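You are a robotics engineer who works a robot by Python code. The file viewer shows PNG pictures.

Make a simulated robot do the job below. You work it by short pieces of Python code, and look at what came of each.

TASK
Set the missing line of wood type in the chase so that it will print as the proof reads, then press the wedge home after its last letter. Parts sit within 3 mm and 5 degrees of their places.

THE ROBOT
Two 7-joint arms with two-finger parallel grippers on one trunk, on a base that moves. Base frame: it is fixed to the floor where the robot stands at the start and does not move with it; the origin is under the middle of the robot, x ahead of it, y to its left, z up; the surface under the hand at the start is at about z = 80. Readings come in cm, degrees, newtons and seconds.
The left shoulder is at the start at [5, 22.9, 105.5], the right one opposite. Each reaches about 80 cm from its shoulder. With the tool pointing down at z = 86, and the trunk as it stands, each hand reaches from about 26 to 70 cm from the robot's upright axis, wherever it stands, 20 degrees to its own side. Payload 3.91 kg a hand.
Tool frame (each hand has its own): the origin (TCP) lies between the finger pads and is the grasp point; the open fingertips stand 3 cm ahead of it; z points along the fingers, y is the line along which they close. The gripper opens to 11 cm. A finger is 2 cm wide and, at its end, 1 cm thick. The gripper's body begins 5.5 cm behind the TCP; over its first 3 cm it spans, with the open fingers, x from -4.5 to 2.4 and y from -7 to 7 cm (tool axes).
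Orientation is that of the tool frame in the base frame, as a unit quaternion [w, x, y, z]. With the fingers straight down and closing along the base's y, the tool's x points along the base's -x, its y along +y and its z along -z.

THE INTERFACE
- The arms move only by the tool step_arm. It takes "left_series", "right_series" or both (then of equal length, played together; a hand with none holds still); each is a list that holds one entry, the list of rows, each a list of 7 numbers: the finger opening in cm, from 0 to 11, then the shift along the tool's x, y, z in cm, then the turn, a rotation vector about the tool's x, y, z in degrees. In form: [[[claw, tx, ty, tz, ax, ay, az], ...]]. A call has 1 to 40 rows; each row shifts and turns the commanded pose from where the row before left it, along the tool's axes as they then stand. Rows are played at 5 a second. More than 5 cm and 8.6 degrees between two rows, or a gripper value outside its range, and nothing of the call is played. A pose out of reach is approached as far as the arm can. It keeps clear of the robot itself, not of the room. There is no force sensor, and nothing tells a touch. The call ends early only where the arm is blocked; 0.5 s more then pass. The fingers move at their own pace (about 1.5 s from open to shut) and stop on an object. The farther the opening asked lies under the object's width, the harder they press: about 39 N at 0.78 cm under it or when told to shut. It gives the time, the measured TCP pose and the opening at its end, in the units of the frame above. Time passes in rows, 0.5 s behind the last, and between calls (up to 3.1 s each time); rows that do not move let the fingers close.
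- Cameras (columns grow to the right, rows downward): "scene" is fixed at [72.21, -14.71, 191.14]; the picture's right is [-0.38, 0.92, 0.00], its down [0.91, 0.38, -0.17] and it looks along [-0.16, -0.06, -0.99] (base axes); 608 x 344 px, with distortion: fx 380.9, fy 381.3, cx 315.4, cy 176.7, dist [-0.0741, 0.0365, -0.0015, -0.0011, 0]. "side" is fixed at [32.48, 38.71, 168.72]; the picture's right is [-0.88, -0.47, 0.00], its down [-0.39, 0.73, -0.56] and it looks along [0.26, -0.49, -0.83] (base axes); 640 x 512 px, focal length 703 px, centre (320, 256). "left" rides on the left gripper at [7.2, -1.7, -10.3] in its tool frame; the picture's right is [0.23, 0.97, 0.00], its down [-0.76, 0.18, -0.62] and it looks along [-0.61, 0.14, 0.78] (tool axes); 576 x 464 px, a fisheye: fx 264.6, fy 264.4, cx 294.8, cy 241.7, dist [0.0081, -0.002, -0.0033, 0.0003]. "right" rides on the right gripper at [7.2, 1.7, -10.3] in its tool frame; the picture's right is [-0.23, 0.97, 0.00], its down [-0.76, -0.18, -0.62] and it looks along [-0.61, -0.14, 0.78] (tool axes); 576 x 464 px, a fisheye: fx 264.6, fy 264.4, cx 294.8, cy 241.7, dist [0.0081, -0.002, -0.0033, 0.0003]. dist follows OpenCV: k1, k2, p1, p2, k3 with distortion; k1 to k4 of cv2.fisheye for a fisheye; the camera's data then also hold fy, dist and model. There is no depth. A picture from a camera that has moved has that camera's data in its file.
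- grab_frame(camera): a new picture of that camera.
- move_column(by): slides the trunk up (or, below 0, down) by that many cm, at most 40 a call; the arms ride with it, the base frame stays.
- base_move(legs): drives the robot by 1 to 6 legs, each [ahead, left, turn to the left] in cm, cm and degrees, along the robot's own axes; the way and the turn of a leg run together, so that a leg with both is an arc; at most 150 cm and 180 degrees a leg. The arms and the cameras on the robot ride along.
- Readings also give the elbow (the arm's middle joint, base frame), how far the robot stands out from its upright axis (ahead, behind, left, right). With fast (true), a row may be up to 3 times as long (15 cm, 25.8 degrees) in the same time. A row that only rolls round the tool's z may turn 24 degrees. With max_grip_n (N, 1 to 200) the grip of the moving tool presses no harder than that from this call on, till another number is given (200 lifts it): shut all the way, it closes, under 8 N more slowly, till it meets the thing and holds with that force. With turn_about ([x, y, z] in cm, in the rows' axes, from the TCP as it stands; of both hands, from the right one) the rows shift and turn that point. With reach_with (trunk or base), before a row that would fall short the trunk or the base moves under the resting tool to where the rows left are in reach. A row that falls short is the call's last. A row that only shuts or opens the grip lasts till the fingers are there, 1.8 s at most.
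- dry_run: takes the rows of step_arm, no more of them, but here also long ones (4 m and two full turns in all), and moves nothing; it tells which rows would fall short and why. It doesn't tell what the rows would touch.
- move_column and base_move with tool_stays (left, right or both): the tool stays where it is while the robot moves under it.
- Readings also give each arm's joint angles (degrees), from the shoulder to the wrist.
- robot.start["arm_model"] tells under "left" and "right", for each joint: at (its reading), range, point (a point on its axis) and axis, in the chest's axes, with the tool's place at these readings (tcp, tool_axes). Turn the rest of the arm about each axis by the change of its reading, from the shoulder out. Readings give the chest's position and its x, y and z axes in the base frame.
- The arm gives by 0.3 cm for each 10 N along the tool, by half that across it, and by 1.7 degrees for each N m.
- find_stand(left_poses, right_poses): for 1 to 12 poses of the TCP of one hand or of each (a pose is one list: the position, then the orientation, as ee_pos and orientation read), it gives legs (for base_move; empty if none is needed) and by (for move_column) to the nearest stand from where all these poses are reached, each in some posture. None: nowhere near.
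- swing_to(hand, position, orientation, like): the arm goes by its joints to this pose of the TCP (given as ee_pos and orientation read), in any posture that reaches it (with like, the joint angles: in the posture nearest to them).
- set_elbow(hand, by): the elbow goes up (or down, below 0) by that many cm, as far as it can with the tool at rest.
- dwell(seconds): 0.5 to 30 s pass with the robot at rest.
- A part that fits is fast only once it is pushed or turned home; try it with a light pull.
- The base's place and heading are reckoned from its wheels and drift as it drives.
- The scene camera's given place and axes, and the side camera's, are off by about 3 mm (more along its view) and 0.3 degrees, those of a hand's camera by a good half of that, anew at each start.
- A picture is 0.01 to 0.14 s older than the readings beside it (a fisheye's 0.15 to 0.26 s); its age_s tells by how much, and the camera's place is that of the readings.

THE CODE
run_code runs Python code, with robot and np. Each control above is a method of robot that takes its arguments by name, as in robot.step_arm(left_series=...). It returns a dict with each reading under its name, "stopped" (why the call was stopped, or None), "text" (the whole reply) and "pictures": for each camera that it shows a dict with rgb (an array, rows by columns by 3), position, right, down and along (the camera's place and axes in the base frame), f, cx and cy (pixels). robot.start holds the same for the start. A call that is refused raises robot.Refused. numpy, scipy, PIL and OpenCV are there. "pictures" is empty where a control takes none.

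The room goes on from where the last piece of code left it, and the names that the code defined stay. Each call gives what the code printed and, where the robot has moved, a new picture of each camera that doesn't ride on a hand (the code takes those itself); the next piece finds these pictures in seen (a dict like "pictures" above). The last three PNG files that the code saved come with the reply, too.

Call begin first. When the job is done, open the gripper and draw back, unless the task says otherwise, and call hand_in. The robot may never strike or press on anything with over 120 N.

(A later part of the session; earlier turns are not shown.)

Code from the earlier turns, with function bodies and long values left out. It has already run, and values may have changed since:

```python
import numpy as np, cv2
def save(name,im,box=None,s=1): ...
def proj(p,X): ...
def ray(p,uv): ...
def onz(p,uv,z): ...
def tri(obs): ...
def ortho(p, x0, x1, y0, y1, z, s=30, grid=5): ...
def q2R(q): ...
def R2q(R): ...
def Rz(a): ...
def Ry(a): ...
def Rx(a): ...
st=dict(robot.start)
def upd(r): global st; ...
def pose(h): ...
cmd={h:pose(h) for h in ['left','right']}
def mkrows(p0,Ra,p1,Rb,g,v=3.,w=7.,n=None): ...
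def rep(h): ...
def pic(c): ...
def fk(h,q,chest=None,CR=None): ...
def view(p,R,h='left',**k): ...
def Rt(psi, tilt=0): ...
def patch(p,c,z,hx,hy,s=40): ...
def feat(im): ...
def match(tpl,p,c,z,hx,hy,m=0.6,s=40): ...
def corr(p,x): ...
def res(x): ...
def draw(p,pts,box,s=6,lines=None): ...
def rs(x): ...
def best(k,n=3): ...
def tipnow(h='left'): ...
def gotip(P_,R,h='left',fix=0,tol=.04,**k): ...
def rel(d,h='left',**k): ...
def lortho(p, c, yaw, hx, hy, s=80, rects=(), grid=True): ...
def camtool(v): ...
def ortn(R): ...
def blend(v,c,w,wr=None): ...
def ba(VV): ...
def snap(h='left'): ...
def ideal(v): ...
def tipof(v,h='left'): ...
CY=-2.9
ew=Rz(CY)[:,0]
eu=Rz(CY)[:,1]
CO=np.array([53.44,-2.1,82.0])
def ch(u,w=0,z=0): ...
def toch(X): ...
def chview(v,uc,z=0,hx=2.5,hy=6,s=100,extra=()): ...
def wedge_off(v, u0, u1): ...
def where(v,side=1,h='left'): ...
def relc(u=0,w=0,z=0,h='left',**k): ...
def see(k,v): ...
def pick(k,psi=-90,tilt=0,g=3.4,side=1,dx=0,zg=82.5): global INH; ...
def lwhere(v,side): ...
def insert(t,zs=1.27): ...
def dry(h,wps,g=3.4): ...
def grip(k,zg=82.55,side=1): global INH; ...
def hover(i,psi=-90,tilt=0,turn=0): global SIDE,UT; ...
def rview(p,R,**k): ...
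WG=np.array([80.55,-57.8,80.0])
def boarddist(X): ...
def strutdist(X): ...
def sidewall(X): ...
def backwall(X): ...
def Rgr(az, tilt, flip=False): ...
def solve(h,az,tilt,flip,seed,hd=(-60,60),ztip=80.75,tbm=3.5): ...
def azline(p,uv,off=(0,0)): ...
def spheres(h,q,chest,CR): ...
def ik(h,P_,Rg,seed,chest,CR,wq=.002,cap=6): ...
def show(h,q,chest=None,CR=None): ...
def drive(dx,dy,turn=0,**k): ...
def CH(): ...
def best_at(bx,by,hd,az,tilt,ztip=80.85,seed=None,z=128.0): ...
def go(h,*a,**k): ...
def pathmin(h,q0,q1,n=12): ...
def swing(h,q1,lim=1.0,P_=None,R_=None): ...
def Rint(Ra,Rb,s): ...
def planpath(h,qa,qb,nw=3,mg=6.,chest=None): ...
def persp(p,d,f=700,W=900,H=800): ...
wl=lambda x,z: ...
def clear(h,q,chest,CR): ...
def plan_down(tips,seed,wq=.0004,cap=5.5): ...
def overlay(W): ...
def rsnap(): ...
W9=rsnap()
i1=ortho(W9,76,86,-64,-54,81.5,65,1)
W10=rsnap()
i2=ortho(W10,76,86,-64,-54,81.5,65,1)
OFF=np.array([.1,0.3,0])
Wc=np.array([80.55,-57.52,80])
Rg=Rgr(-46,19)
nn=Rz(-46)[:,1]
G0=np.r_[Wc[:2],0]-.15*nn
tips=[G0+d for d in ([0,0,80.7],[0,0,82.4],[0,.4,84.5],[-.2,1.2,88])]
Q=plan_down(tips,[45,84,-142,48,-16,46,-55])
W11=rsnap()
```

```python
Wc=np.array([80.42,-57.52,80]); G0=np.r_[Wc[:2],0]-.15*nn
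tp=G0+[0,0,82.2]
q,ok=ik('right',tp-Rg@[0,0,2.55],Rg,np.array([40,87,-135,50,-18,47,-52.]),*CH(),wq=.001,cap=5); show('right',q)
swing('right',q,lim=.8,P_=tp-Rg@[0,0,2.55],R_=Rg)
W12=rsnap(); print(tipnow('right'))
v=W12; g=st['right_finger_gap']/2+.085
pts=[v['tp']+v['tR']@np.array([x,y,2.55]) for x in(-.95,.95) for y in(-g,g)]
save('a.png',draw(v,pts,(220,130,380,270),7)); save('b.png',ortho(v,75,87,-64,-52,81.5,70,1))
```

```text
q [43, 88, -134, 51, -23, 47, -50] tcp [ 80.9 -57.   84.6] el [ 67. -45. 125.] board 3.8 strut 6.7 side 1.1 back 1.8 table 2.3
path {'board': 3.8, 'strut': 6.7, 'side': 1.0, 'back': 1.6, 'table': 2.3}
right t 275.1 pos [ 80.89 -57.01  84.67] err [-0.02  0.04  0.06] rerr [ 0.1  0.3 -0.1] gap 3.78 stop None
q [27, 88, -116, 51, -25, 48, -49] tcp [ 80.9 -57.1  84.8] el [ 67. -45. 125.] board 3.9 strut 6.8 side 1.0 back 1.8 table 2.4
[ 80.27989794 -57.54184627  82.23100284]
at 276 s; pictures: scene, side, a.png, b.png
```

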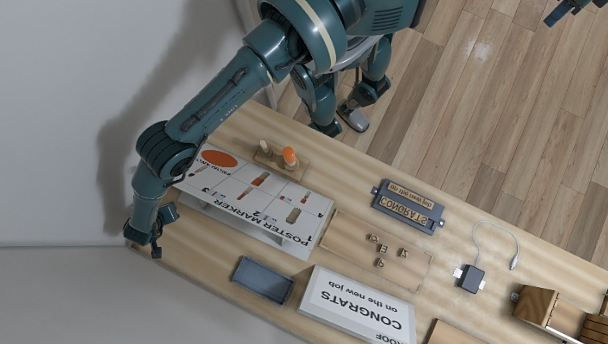

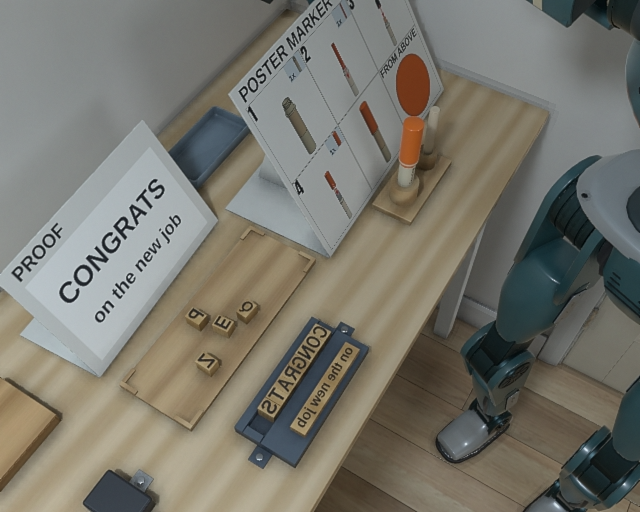

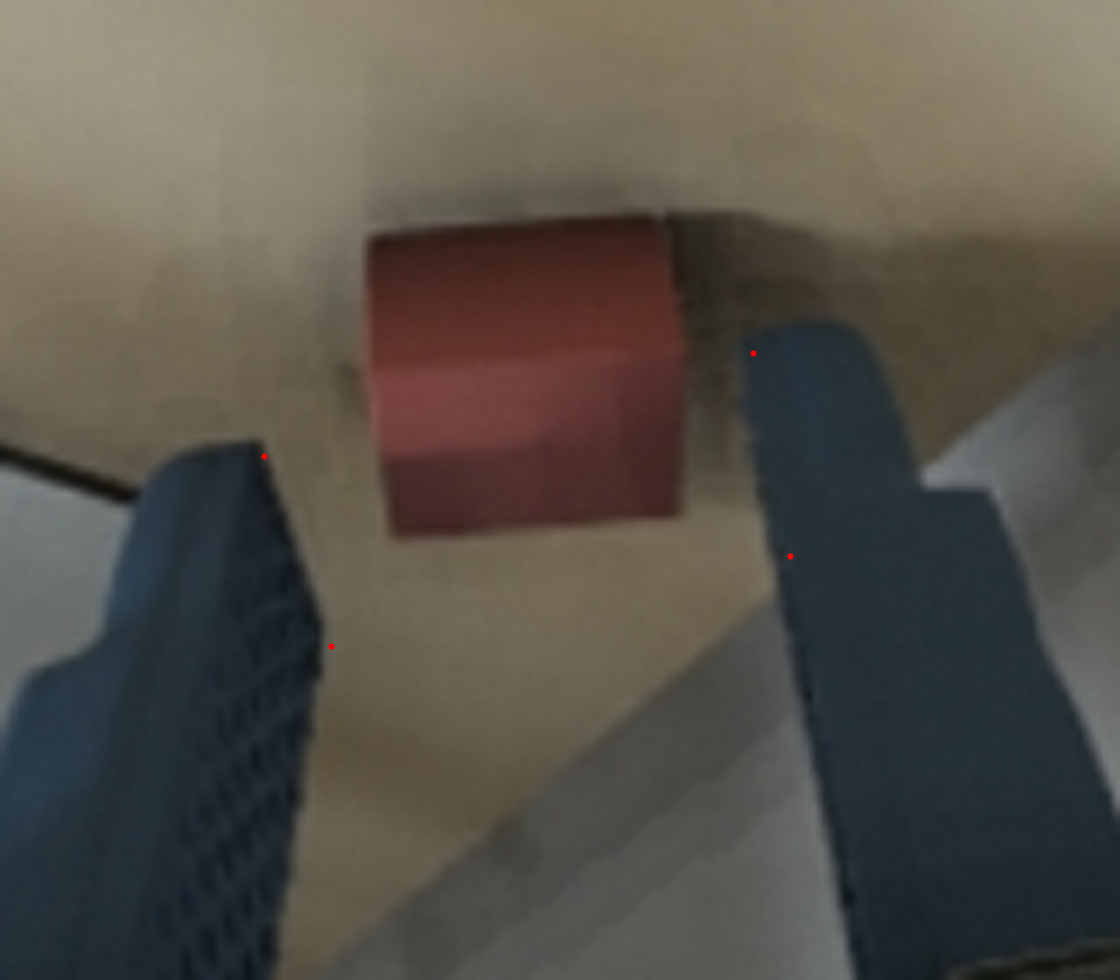

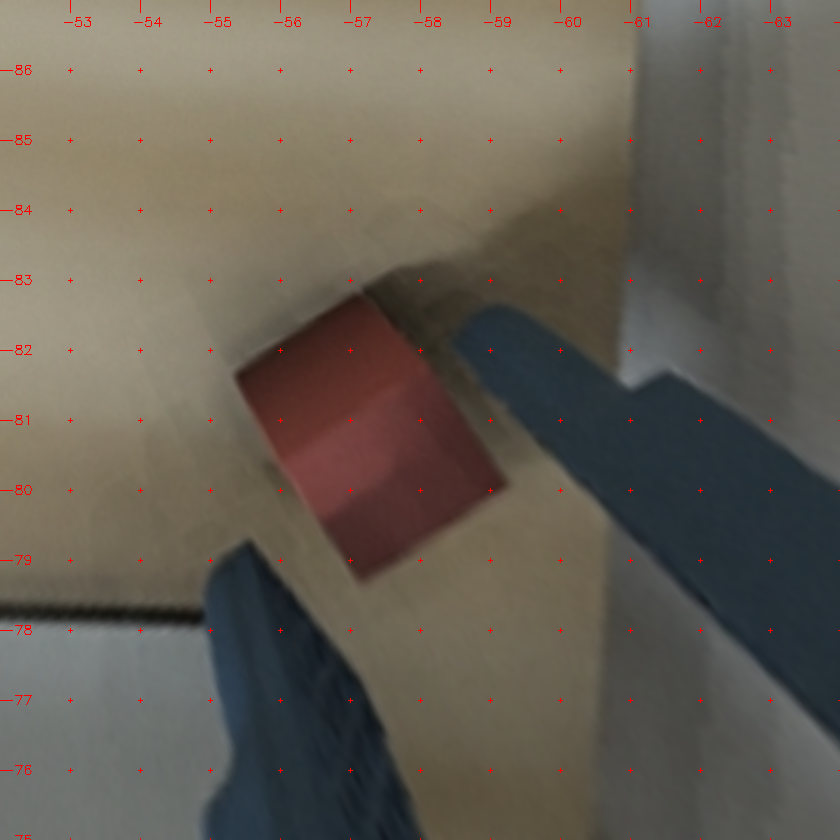

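```python
tp=tp+[-.12,-.08,-1.42]
q,ok=ik('right',tp-Rg@[0,0,2.55],Rg,np.array(st['right_joint angles']),*CH(),wq=.0005,cap=5); show('right',q)
rel([-.06,-.04,-.7],'right',v=.35); c=show('right',st['right_joint angles'])
assert c['board'].min()>2.2
rel([-.06,-.04,-.72],'right',v=.35,hold=1); c=show('right',st['right_joint angles'])
W13=rsnap()
go('right',g=1.7,hold=4,max_grip_n=20)
W14=rsnap()
save('a.png',np.hstack([draw(v,[],(220,130,380,270),4) for v in (W13,W14)]))
```

```text
q [26, 85, -119, 48, -20, 47, -51] tcp [ 80.8 -57.1  83.2] el [ 67. -44. 124.] board 2.8 strut 6.5 side 1.0 back 1.9 table 0.8
tip [ 80.16 -57.6   81.44] gap 3.78 t 276.6
q [26, 87, -117, 50, -23, 47, -50] tcp [ 80.8 -57.1  84. ] el [ 67. -45. 125.] board 3.4 strut 6.7 side 1.0 back 1.8 table 1.7
tip [ 80.24 -57.54  80.79] gap 3.78 t 277.7
q [25, 85, -117, 48, -21, 47, -51] tcp [ 80.8 -57.   83.2] el [ 67. -44. 124.] board 2.8 strut 6.4 side 1.1 back 1.9 table 0.9
right t 280.3 pos [ 80.85 -57.    83.22] err [0.06 0.13 0.03] rerr [ 0.1  0.3 -0.1] gap 2.34 stop None
at 281 s; pictures: scene, side, a.png
```

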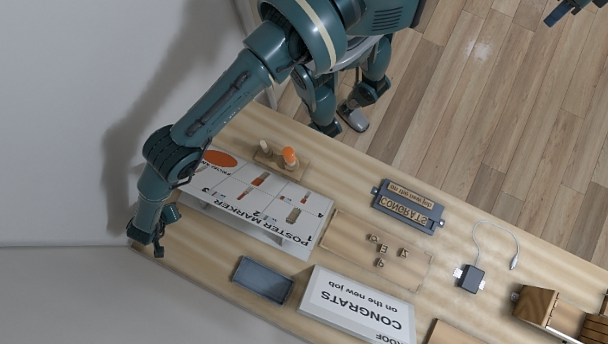

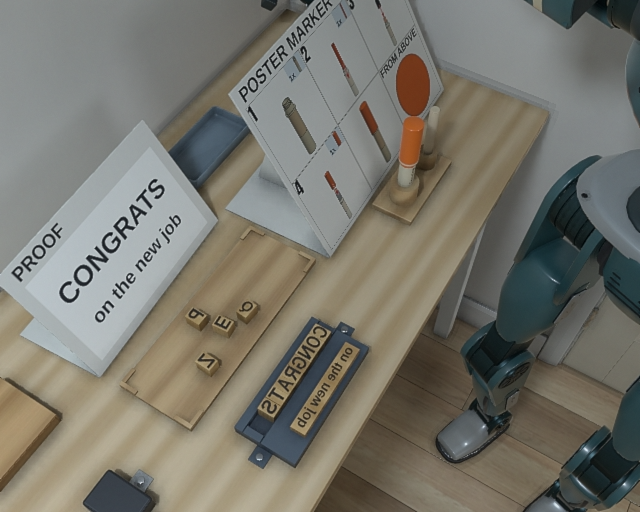

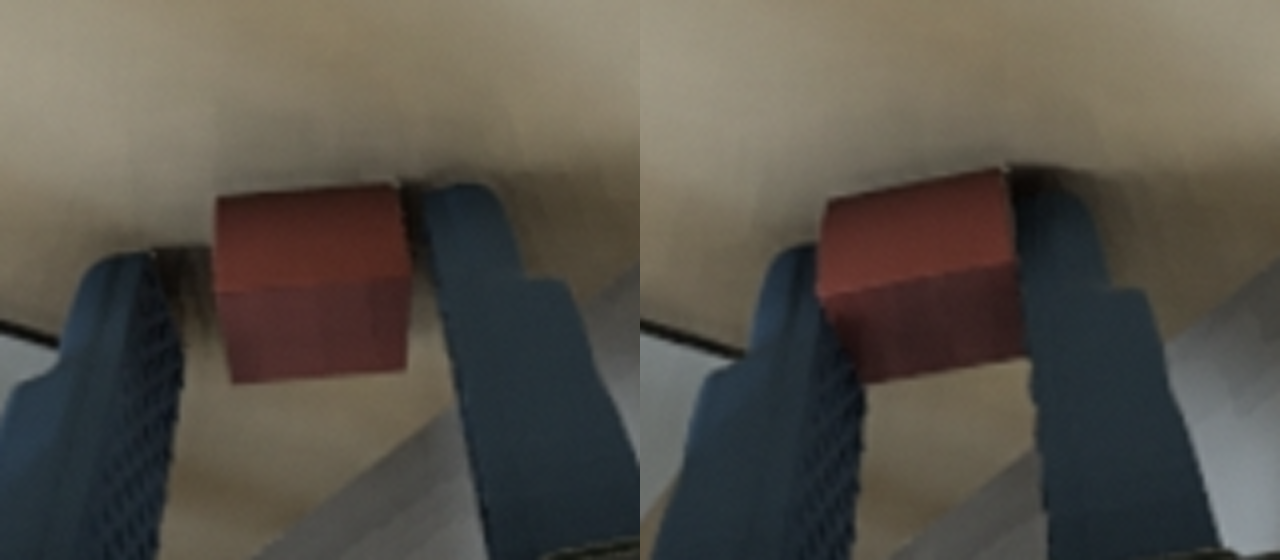

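```python
rel([0,.6,3.5],'right',v=.9); show('right',st['right_joint angles'])
G0=np.r_[Wc[:2],0]
tips=[G0+d for d in ([-.2,1.5,88],[-.3,3,93],[-.3,5,100],[-.5,7,108],[-1.5,10,116])]
Q=plan_down(tips,st['right_joint angles'])
for q in Q: swing('right',q,lim=.9)
W15=rsnap(); save('a.png',W15,None,2)
```

```text
tip [ 80.23 -56.91  84.2 ] gap 2.34 t 282.1
q [29, 93, -113, 57, -33, 48, -44] tcp [ 80.8 -56.5  86.7] el [ 67. -46. 128.] board 5.0 strut 6.6 side 1.6 back 2.0 table 4.4
True q [29, 101, -105, 65, -43, 50, -38] tcp [ 80.8 -55.4  90.4] el [ 66. -47. 131.] board 6.2 strut 6.7 side 2.7 back 2.0 table 8.1
True q [21, 109, -94, 73, -46, 53, -35] tcp [ 80.7 -53.9  95.4] el [ 65. -48. 136.] board 4.3 strut 7.4 side 4.2 back 2.2 table 13.1
True q [17, 119, -85, 80, -47, 59, -32] tcp [ 80.7 -51.9 102.4] el [ 63. -48. 141.] board 4.0 strut 10.8 side 6.2 back 2.3 table 20.1
True q [16, 129, -77, 85, -46, 68, -32] tcp [ 80.5 -49.9 110.4] el [ 60. -47. 145.] board 4.6 strut 21.5 side 6.8 back 2.6 table 28.1
True q [14, 138, -69, 88, -43, 77, -31] tcp [ 79.5 -46.9 118.4] el [ 57. -46. 149.] board 10.5 strut 30.0 side 7.8 back 3.8 table 36.1
path {'board': 5.0, 'strut': 6.6, 'side': 1.6, 'back': 2.0, 'table': 4.4}
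right t 283.1 pos [ 80.91 -55.37  90.51] err [0.09 0.07 0.1 ] rerr [0.1 0.1 0.1] gap 2.34 stop None
q [30, 101, -106, 65, -44, 51, -38] tcp [ 80.8 -55.4  90.5] el [ 66. -47. 131.] board 6.2 strut 6.7 side 2.8 back 2.0 table 8.1
path {'board': 4.3, 'strut': 6.7, 'side': 2.8, 'back': 2.0, 'table': 8.1}
right t 284.1 pos [ 80.72 -54.03  95.28] err [-0.02 -0.08 -0.11] rerr [0.2 0.1 0.1] gap 2.34 stop None
q [21, 109, -93, 73, -45, 53, -35] tcp [ 80.7 -54.   95.4] el [ 65. -48. 136.] board 4.3 strut 7.4 side 4.1 back 2.2 table 13.1
path {'board': 3.4, 'strut': 7.4, 'side': 4.1, 'back': 2.1, 'table': 13.1}
right t 285.1 pos [ 80.81 -51.88 102.24] err [ 0.08  0.09 -0.13] rerr [0.2 0.1 0. ] gap 2.34 stop None
q [19, 119, -85, 80, -48, 60, -32] tcp [ 80.8 -52.  102.4] el [ 63. -48. 141.] board 4.1 strut 10.9 side 6.1 back 2.2 table 20.1
path {'board': 3.9, 'strut': 10.9, 'side': 6.1, 'back': 2.2, 'table': 20.1}
right t 286.1 pos [ 80.55 -50.01 110.37] err [ 0.01 -0.05  0.02] rerr [0.2 0.  0. ] gap 2.34 stop None
q [16, 129, -77, 85, -46, 68, -32] tcp [ 80.5 -50.  110.3] el [ 60. -47. 145.] board 4.6 strut 21.4 side 6.8 back 2.5 table 28.0
path {'board': 4.6, 'strut': 21.4, 'side': 6.8, 'back': 2.5, 'table': 28.0}
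right t 287.1 pos [ 79.67 -47.1  118.22] err [ 0.07 -0.09 -0.08] rerr [0.2 0.  0. ] gap 2.34 stop None
q [15, 138, -69, 87, -43, 77, -31] tcp [ 79.6 -47.1 118.3] el [ 57. -46. 149.] board 10.5 strut 30.0 side 7.6 back 3.6 table 35.9
at 288 s; pictures: scene, side, a.png
```

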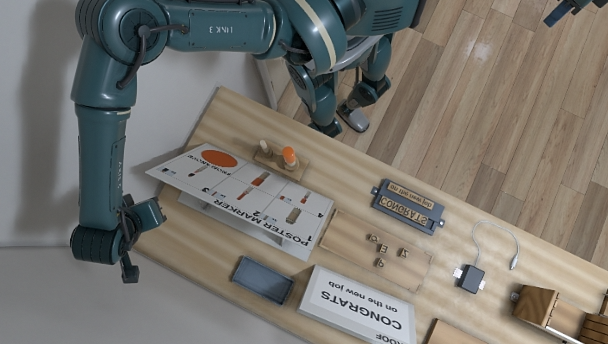

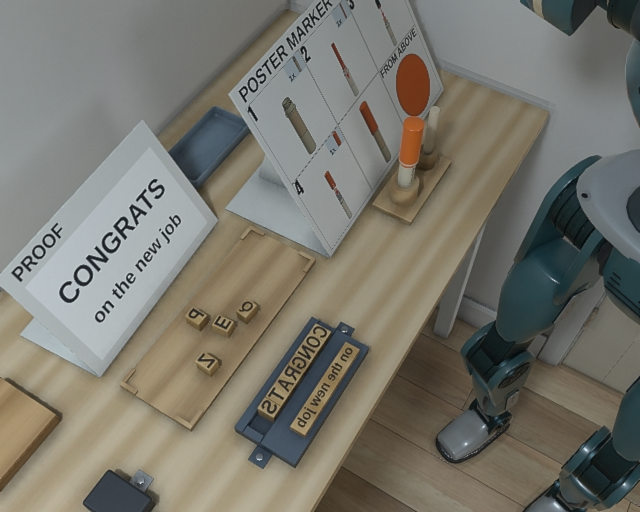

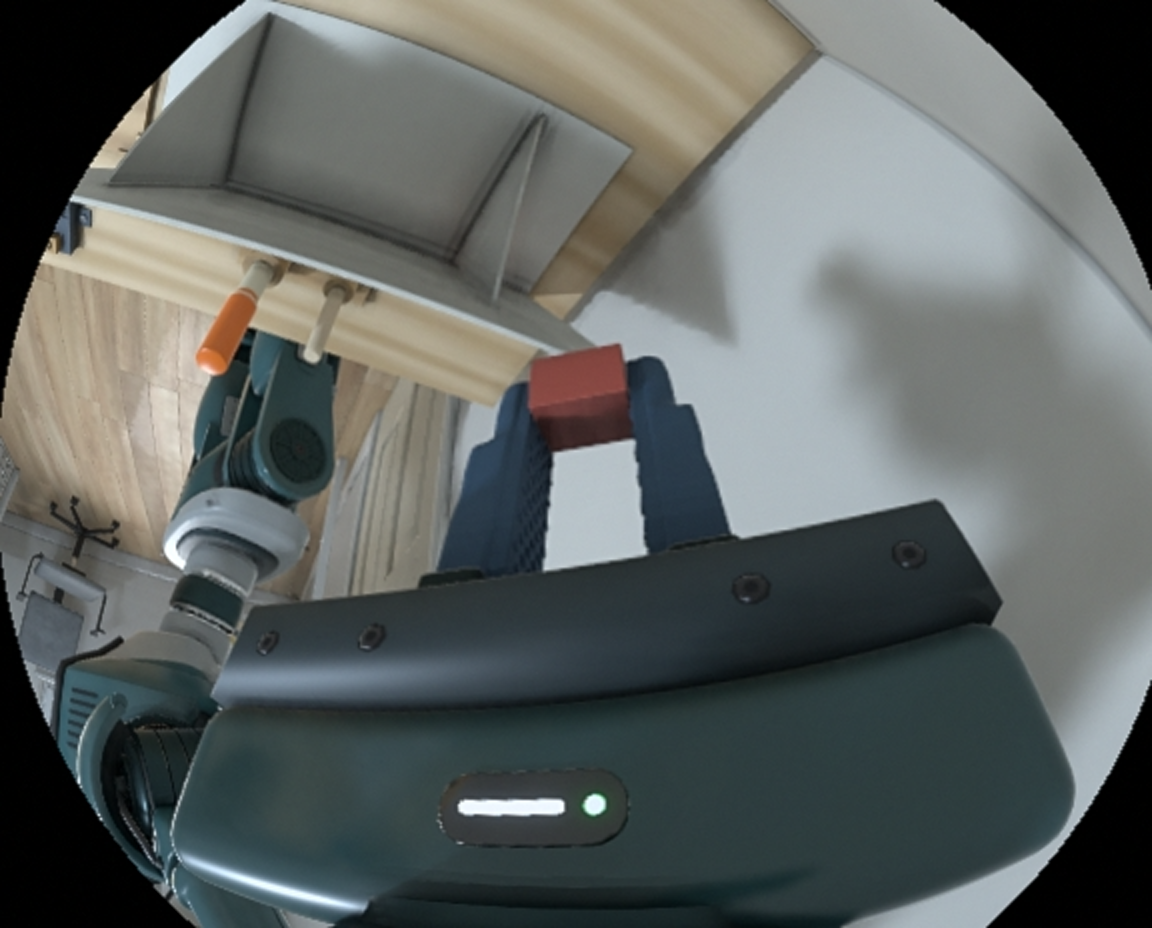

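```python
r=drive(-6,5); r=drive(-2,28); show('right',st['right_joint angles'])
qn=np.array([110,50,-80,90,-86,103,-40.])
show('right',qn)
qc=np.array(st['right_joint angles']); wps=planpath('right',qc,qn,2,8); qq=qc
for w in wps:
    show('right',w); print('   ',pathmin('right',qq,w)); qq=w
```

```text
None [10.03, -22.2, 65.1] [10.24, -22.42, 128.11] [39.2, 29.5, 52.6, 73.7] 289.4
None [8.59, 5.22, 65.4] [8.69, 5.55, 128.03] [39.3, 29.5, 52.5, 73.7] 291.7
q [15, 138, -69, 87, -43, 77, -31] tcp [ 72.2 -14.  118.3] el [ 50. -13. 149.] board 9.6 strut 29.0 side 40.3 back 12.9 table 35.9
q [110, 50, -80, 90, -86, 103, -40] tcp [ 54.9  40.1 130.4] el [ 60.   9. 136.] board 32.9 strut 43.1 side 52.3 back 30.7 table 40.0
q [50, 121, -63, 86, -54, 88, -34] tcp [ 73.9  -1.8 117. ] el [ 52. -20. 138.] board 13.4 strut 32.8 side 33.1 back 13.9 table 33.8
    {'board': 7.7, 'strut': 28.7, 'side': 33.1, 'back': 12.9, 'table': 33.1}
q [80, 86, -72, 89, -69, 96, -37] tcp [ 67.8  21.5 114.7] el [ 61.  -9. 128.] board 18.5 strut 35.3 side 45.5 back 19.4 table 31.6
    {'board': 13.4, 'strut': 30.0, 'side': 33.1, 'back': 13.9, 'table': 29.6}
q [110, 50, -80, 90, -86, 103, -40] tcp [ 54.9  40.1 130.4] el [ 60.   9. 136.] board 32.9 strut 43.1 side 52.3 back 30.7 table 40.0
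    {'board': 18.5, 'strut': 35.3, 'side': 45.5, 'back': 19.4, 'table': 31.6}
at 292 s; pictures: scene, side
```

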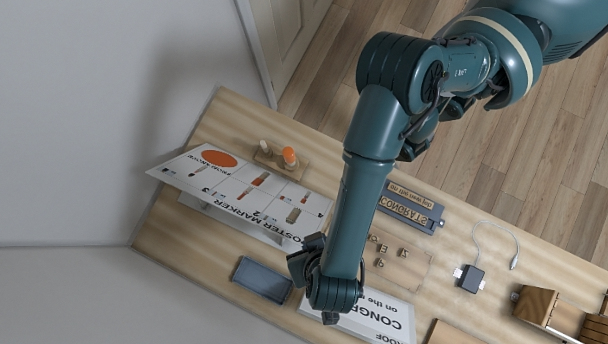

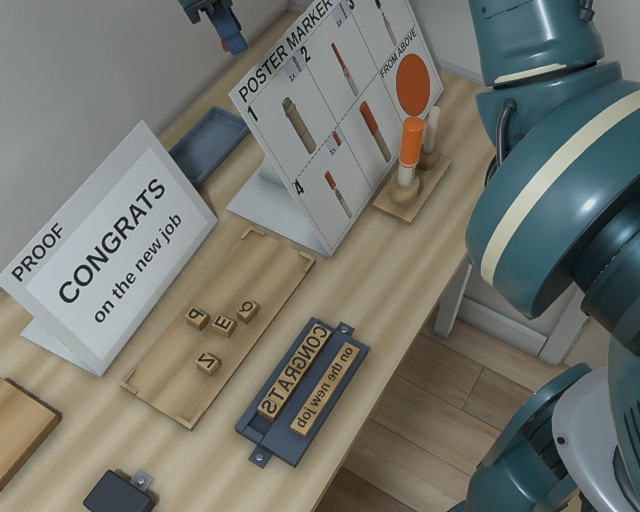

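```python
for w in wps: swing('right',w)
r=drive(0,0,-st['robot x, y, heading'][2])
r=drive(8,6); print(r['text'])
```

```text
path {'board': 7.7, 'strut': 28.7, 'side': 33.1, 'back': 12.9, 'table': 33.1}
right t 293.5 pos [ 73.85  -1.83 116.97] err [-0.01 -0.03 -0.06] rerr [-0.2  0.2 -0. ] gap 2.34 stop None
q [47, 122, -62, 86, -52, 87, -34] tcp [ 73.9  -1.8 117.1] el [ 52. -20. 139.] board 13.4 strut 33.7 side 33.2 back 13.8 table 33.9
path {'board': 13.4, 'strut': 30.1, 'side': 33.2, 'back': 13.8, 'table': 29.4}
right t 295.4 pos [ 67.86  21.4  114.74] err [-0.08  0.    0.06] rerr [ 0.   0.1 -0.2] gap 2.34 stop None
q [68, 86, -59, 89, -70, 96, -37] tcp [ 67.9  21.5 114.6] el [ 61.  -8. 128.] board 18.4 strut 35.1 side 45.5 back 19.3 table 31.5
path {'board': 18.3, 'strut': 35.1, 'side': 45.5, 'back': 19.3, 'table': 31.5}
right t 297.5 pos [ 55.07  40.24 131.01] err [0.13 0.07 0.21] rerr [0.1 0.1 0. ] gap 2.34 stop None
q [112, 50, -83, 90, -84, 102, -40] tcp [ 55.1  40.2 131.1] el [ 60.   9. 137.] board 33.5 strut 43.4 side 52.3 back 30.6 table 40.4
None [8.56, 5.26, -0.4] [8.93, 5.48, 128.37] [55.0, 29.5, 52.5, 51.9] 300.7
None [17.12, 11.24, -0.3] [16.91, 11.43, 128.35] [55.1, 29.5, 52.6, 51.8] 302.2
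time: 302.2
left_ee_pos: [51.68, 31.47, 126.94]
left_orientation: [0.002, 0.002, 1.0, 0.001]
left_finger_gap: 3.43
left_joint angles: [138.3, 51.2, -110.5, 118.6, 123.8, -92.9, 62.8]
left_elbow: [36.33, 57.32, 143.48]
right_ee_pos: [67.48, -16.25, 130.97]
right_orientation: [0.078, 0.756, 0.64, 0.108]
right_finger_gap: 2.34
right_joint angles: [112.4, 49.9, -83.0, 89.5, -84.5, 101.7, -40.1]
right_elbow: [41.31, -33.92, 136.87]
trunk travel left (down, up): [-50.3, 0.0]
robot x, y, heading: [17.12, 11.24, -0.3]
stands out: [55.1, 29.5, 52.6, 51.8]
chest position: [16.91, 11.43, 128.35]
chest axes: [[1.0, -0.006, -0.0006], [0.006, 1.0, -0.0004], [0.0006, 0.0004, 1.0]]
at 302 s; pictures: scene, side
```

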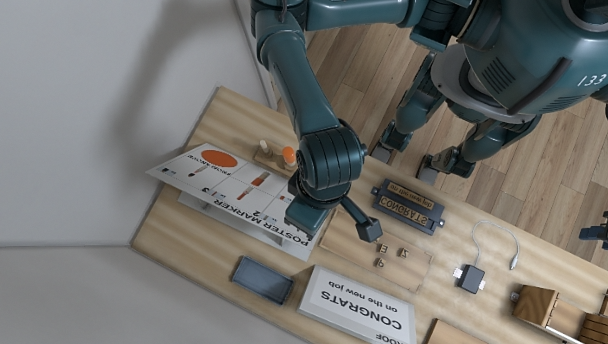

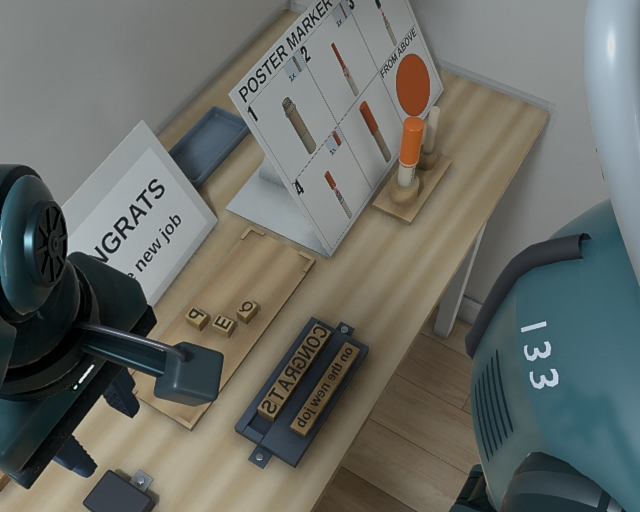

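```python
Rd=Rgr(CY,19)
dry('right',[([52,-8,118],Rd)],g=1.7)
go('right',[52,-6,122],Rd); print(st['right_joint angles'],st['right_elbow'])
r=upd(robot.move_column(by=-17)); 
for h in cmd: cmd[h]=pose(h)
gotip([52,-10.5,92],Rd,'right',hold=2); print(st['right_joint angles'],st['right_elbow'])
W16=rsnap(); save('a.png',ortho(W16,42,66,-22,18,82,35,2))
```

```text
every row is in reach
right t 304.1 pos [ 52.13  -6.21 122.19] err [ 0.13 -0.21  0.19] rerr [-0.1  0.   0.1] gap 2.34 stop None
[123.3, 37.0, -103.7, 118.5, -67.1, 102.9, -10.8] [43.71, -28.72, 142.26]
tip [ 51.98 -10.41  91.85] err [-0.02  0.09 -0.15] rerr [-0.4 -0.3  0.2] gap 2.34 t 308.0
[112.5, 42.6, -113.6, 125.2, -84.2, 93.4, -9.2] [44.47, -31.02, 119.92]
at 309 s; pictures: scene, side, a.png
```

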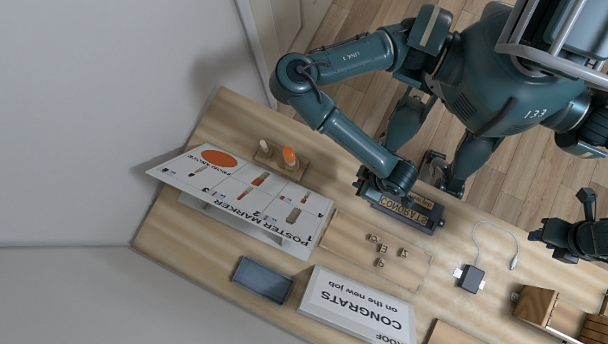

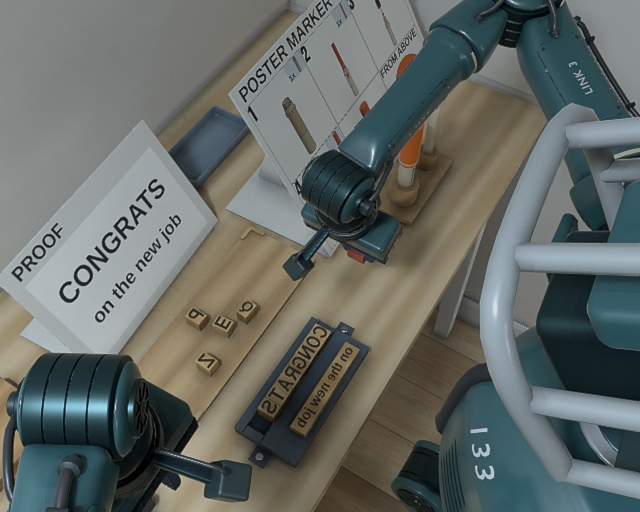

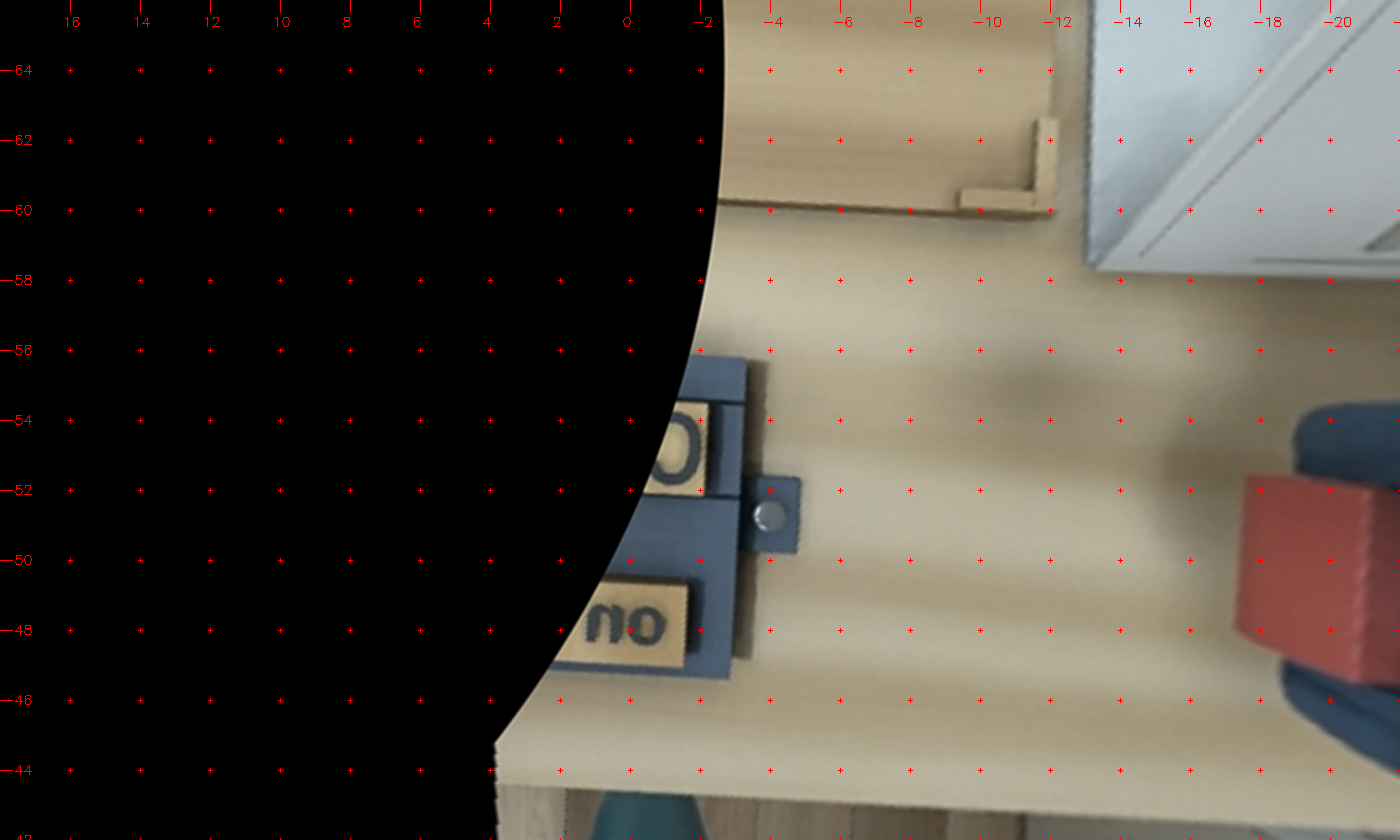

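```python
gotip([52,-10.3,82.5],Rd,'right',v=2); print(st['right_elbow'])
gotip([52,-10.3,80.78],Rd,'right',v=.4,hold=2)
go('right',g=3.8,hold=4)
rel([0,.8,5],'right',v=1.2)
W17=rsnap(); save('a.png',ortho(W17,46,58,-16,-2,81.5,60,1))
go('right',[50,-12,102],Rd)
go('right',[50,-24,116],Rgr(CY,5)); print(st['right_joint angles'],st['right_elbow'],st['stands out'])
```

```text
tip [ 51.92 -10.34  82.32] err [-0.08 -0.04 -0.18] rerr [-0.3 -0.2  0.1] gap 2.34 t 310.0
[46.3, -29.81, 115.39]
tip [ 51.92 -10.38  80.73] err [-0.08 -0.08 -0.05] rerr [-0.6 -0.1 -0.4] gap 2.35 t 311.7
right t 313.1 pos [52.08 -9.67 83.18] err [ 0.04 -0.2  -0.01] rerr [-0.6 -0.2 -0.4] gap 3.8 stop None
tip [52.03 -9.34 85.72] gap 3.88 t 314.5
right t 316.6 pos [ 49.95 -12.01 101.98] err [-0.05 -0.01 -0.02] rerr [-0.3 -0.1 -0.2] gap 3.88 stop None
right t 318.5 pos [ 49.82 -24.01 115.82] err [-0.18 -0.01 -0.18] rerr [-0.2 -0.1 -0.3] gap 3.88 stop None
[152.5, 68.0, -117.5, 109.9, -62.3, 115.4, -46.2] [28.43, -39.42, 122.67] [39.2, 29.5, 52.5, 57.8]
at 318 s; pictures: scene, side, a.png
```

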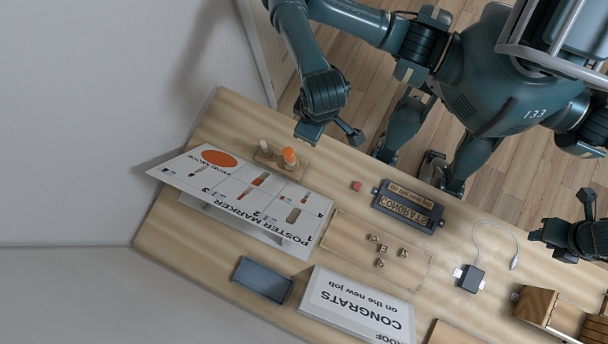

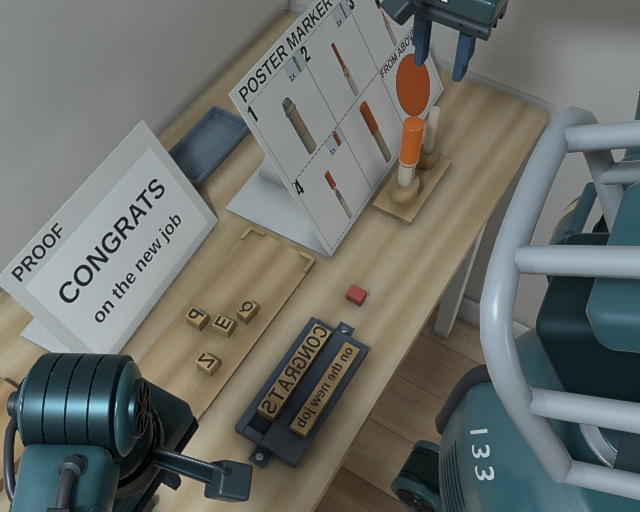

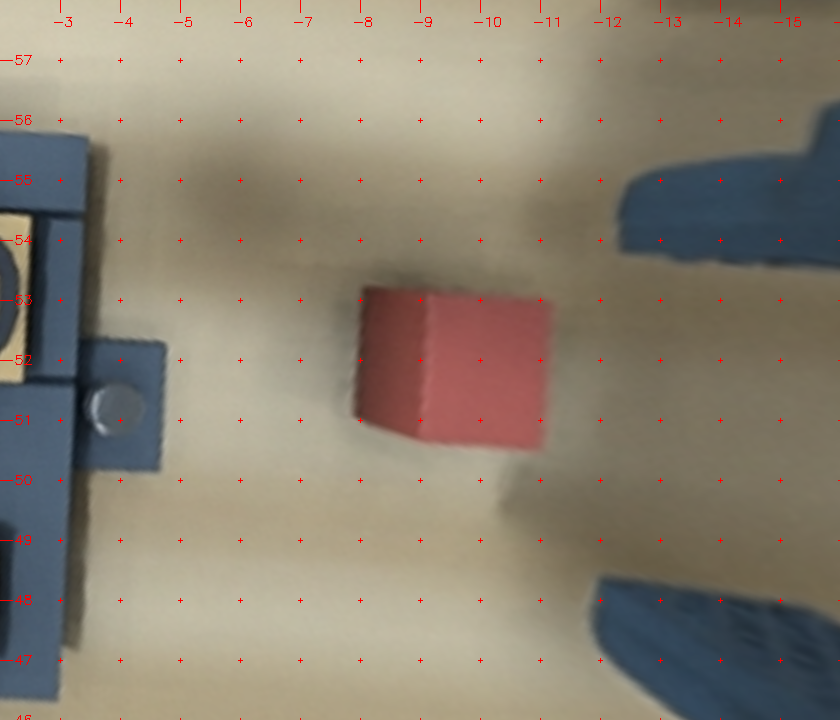

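```python
gotip([60,18,95],Rt(0),g=3.5)
gotip(ch(17.5,7.5,4.5),Rt(0),hold=2); A1=snap()
gotip(ch(9,8,5.5),Rt(0),hold=2); A2=snap()
gotip([56,-3,87],Rt(-45),hold=2); A3=snap()
gotip([52,-9,85],Rt(-90+CY),hold=2); A4=snap()
save('a.png',np.vstack([chview(A1,10,0,3.2,10,65),chview(A2,10,0,3.2,10,65)]))
wc=np.array([51.8,-10.1,81.5])
save('b.png',np.hstack([lortho(v,wc,CY,3,3,100,[(-1.25,1.25,-1,1)]) for v in (A3,A4)]))
```

```text
tip [60.02 18.02 94.92] err [ 0.02  0.02 -0.08] rerr [-0.1 -0.2  0.3] gap 3.43 t 320.3
tip [61.75 14.98 86.34] err [-0.06 -0.02 -0.16] rerr [-0.1 -0.1  0.2] gap 3.43 t 321.5
tip [61.99  6.43 87.39] err [ 0.11 -0.05 -0.11] rerr [-0.1 -0.1  0.2] gap 3.43 t 322.7
tip [55.95 -2.94 86.93] err [-0.05  0.06 -0.07] rerr [ 0.1 -0.   0.4] gap 3.43 t 324.5
tip [52.13 -9.14 85.02] err [ 0.13 -0.14  0.02] rerr [ 0.  0. -0.] gap 3.43 t 326.4
at 326 s; pictures: scene, side, a.png, b.png
```

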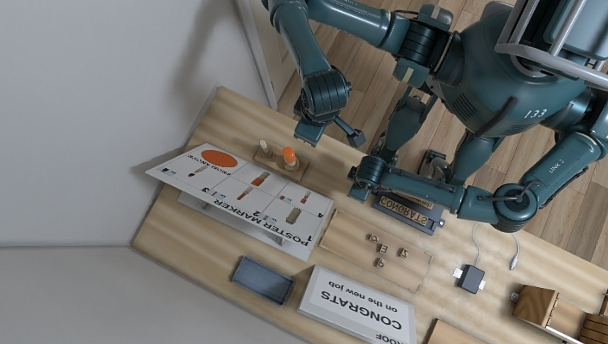

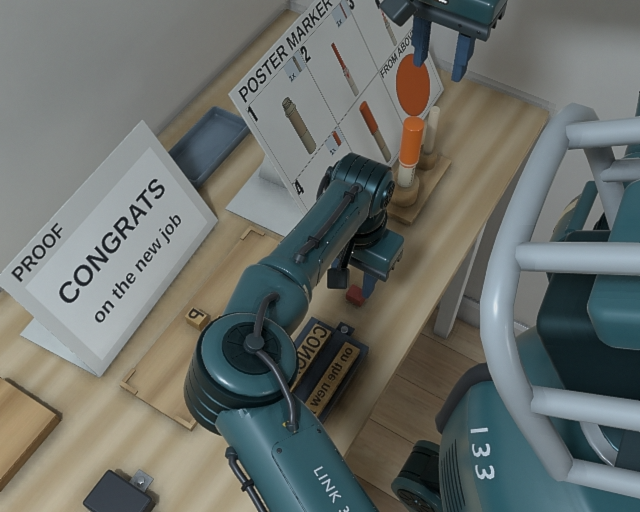

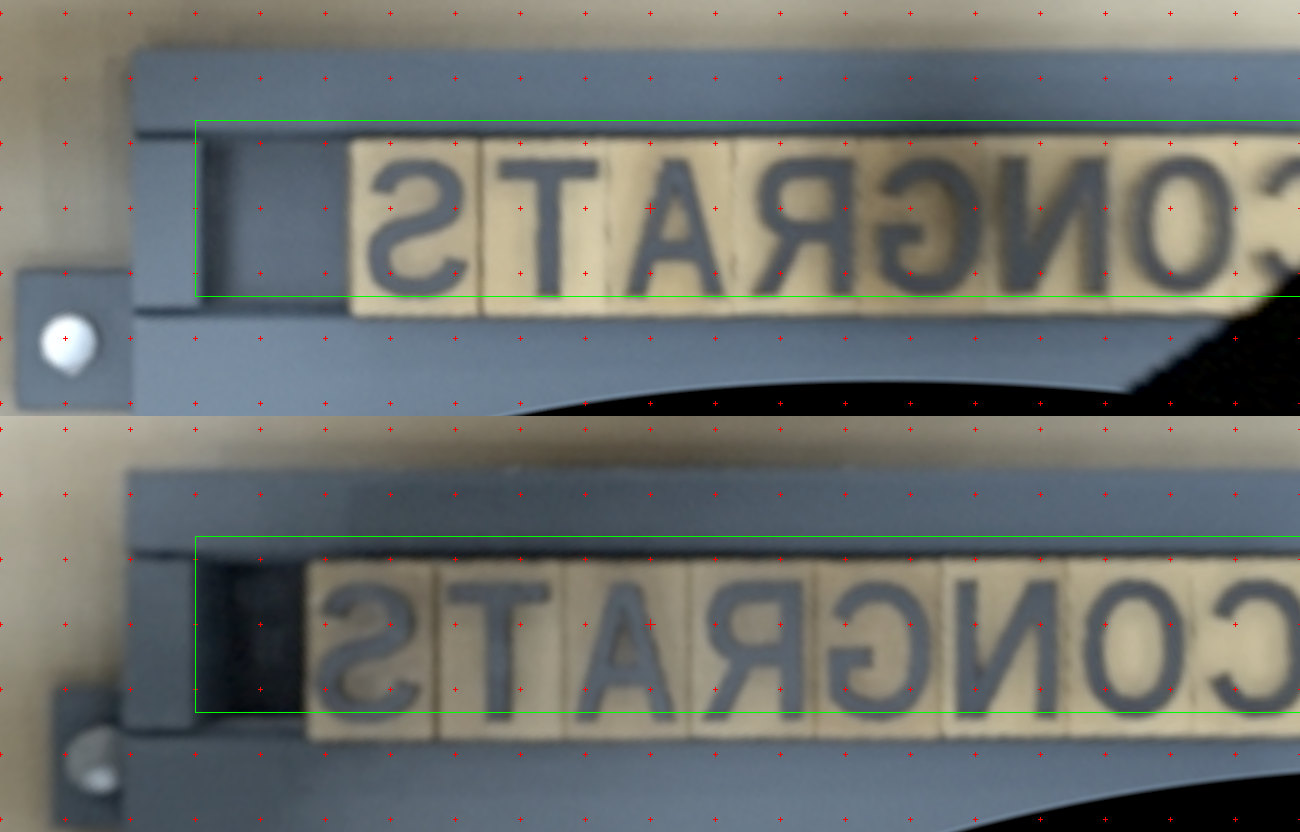

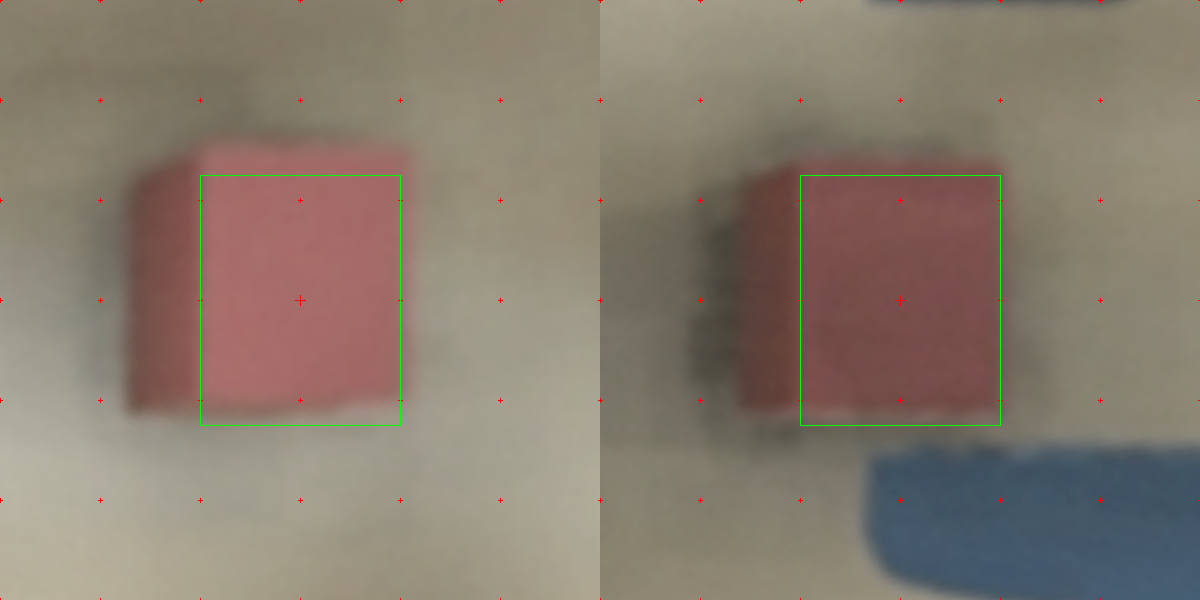

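```python
CO=CO-.28*ew
wc=wc+.18*ew-.03*eu
Rp=Rt(-90+CY)
def redbox(v,c):
    im=lortho(v,c,CY,2.5,2.5,100,grid=False).astype(float)
    m=((im[...,0]-im[...,1])/(im[...,0]+10)>.2)
    cols=np.where(m[200:300].mean(0)>.5)[0]; far=cols.max()
    rows=np.where(m[:,far-120:far-30].mean(1)>.5)[0]
    return np.array([2.5-(far+1)/100+1.035,2.5-(rows.min()+rows.max()+1)/200]),(rows.max()-rows.min()+1)/100
gotip(wc+.2*eu+[0,0,.7],Rp,v=1,hold=2)
for i in range(3):
    v=snap(); (du,dw),sz=redbox(v,wc); e=wc+(du+.2)*eu+dw*ew-tipof(v); print(du,dw,sz,np.round(e,2))
    if np.abs(e[:2]).max()<.1: break
    rel([e[0]*.9,e[1]*.9,0],hold=1)
i1=lortho(v,wc,CY,3,3,80,[(-1.25,1.25,-1.03,1.03)])
rel([e[0]*.5,e[1]*.5,80.95-.5*(tipof(v)[2]+82.2)],v=.4,hold=1)
v=snap(); i2=lortho(v,wc,CY,3,3,80,[(-1.25,1.25,-1.03,1.03)]); tz=[tipof(v)[2]]
go('left',g=1.7,hold=4,max_grip_n=20)
v=snap(); tz.append(tipof(v)[2]); print(tz)
rel([0,0,5.5],v=1.2,hold=1)
v=snap(); c_=tipof(v)+[0,0,81.5-np.mean(tz)]; print(redbox(v,c_)); i3=lortho(v,c_,CY,3,3,80,[(-1.25,1.25,-1.03,1.03)])
save('a.png',np.hstack([i1,i2,i3]))
```

```text
tip [52.14 -9.86 82.43] err [0.15 0.08 0.23] rerr [0.  0.  0.1] gap 3.43 t 327.6
0.05499999999999994 0.06499999999999995 2.53 [-0.09 -0.09 -0.9 ]
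tip [51.98 -9.9  81.08] gap 3.43 t 328.8
left t 330.6 pos [51.93 -9.91 83.62] err [0.03 0.1  0.22] rerr [0.  0.  0.1] gap 2.35 stop None
[np.float64(81.0387327120354), np.float64(81.03130156998668)]
tip [52.08 -9.96 86.61] gap 2.35 t 332.0
(array([-0.285,  0.18 ]), np.float64(2.44))
at 332 s; pictures: scene, side, a.png
```

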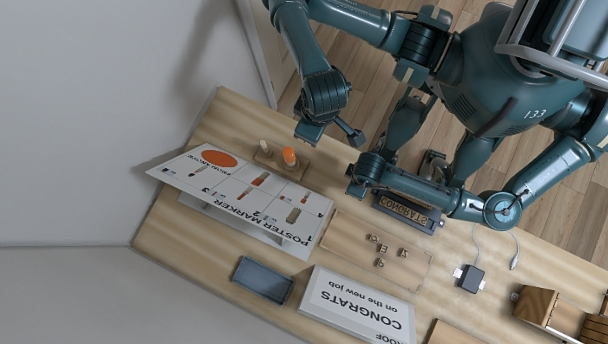

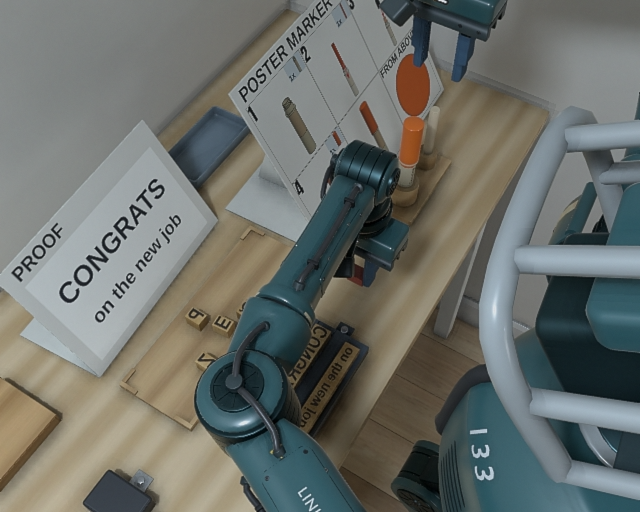

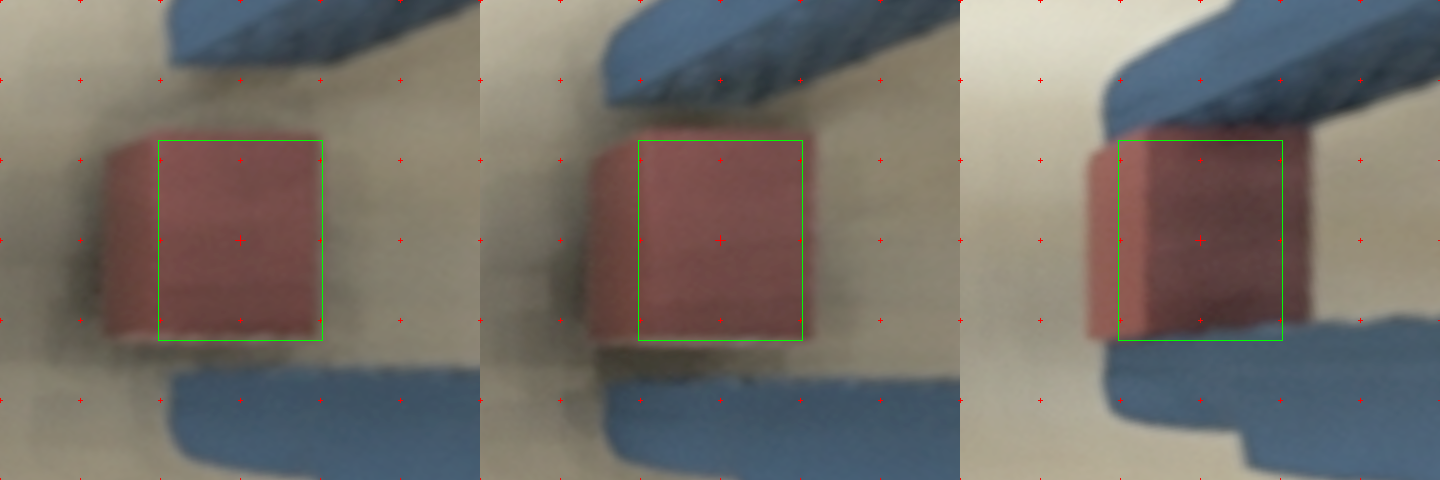

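```python
INH=np.array([-.36,0,-.47])
d=Rp@INH
gotip(ch(16.15,0,5)-d,Rp,v=2.5)
gotip(ch(16.15,0,2.1)-d,Rp,v=.8,hold=2)
def wwhere(v):
    t=toch(tipof(v)); o=wedge_off(v,17.3,17.85); d=v['tR']@INH
    return np.round(t+[d@eu,d@ew-o,d[2]],2),o
v=snap(); t,o=wwhere(v); print(t,o)
save('a.png',np.vstack([chview(v,16,0,2.9,4,110),chview(v,16,t[2]-1.5,2.9,4,110)]))
```

```text
tip [53.83 14.65 86.41] err [-0.16  0.24 -0.12] rerr [-0.1 -0.1  0.1] gap 2.35 t 334.5
tip [54.01 14.59 83.73] err [0.01 0.19 0.1 ] rerr [0.  0.  0.1] gap 2.35 t 335.7
[16.28 -0.02  2.2 ] 0.08999999999998831
at 336 s; pictures: scene, side, a.png
```

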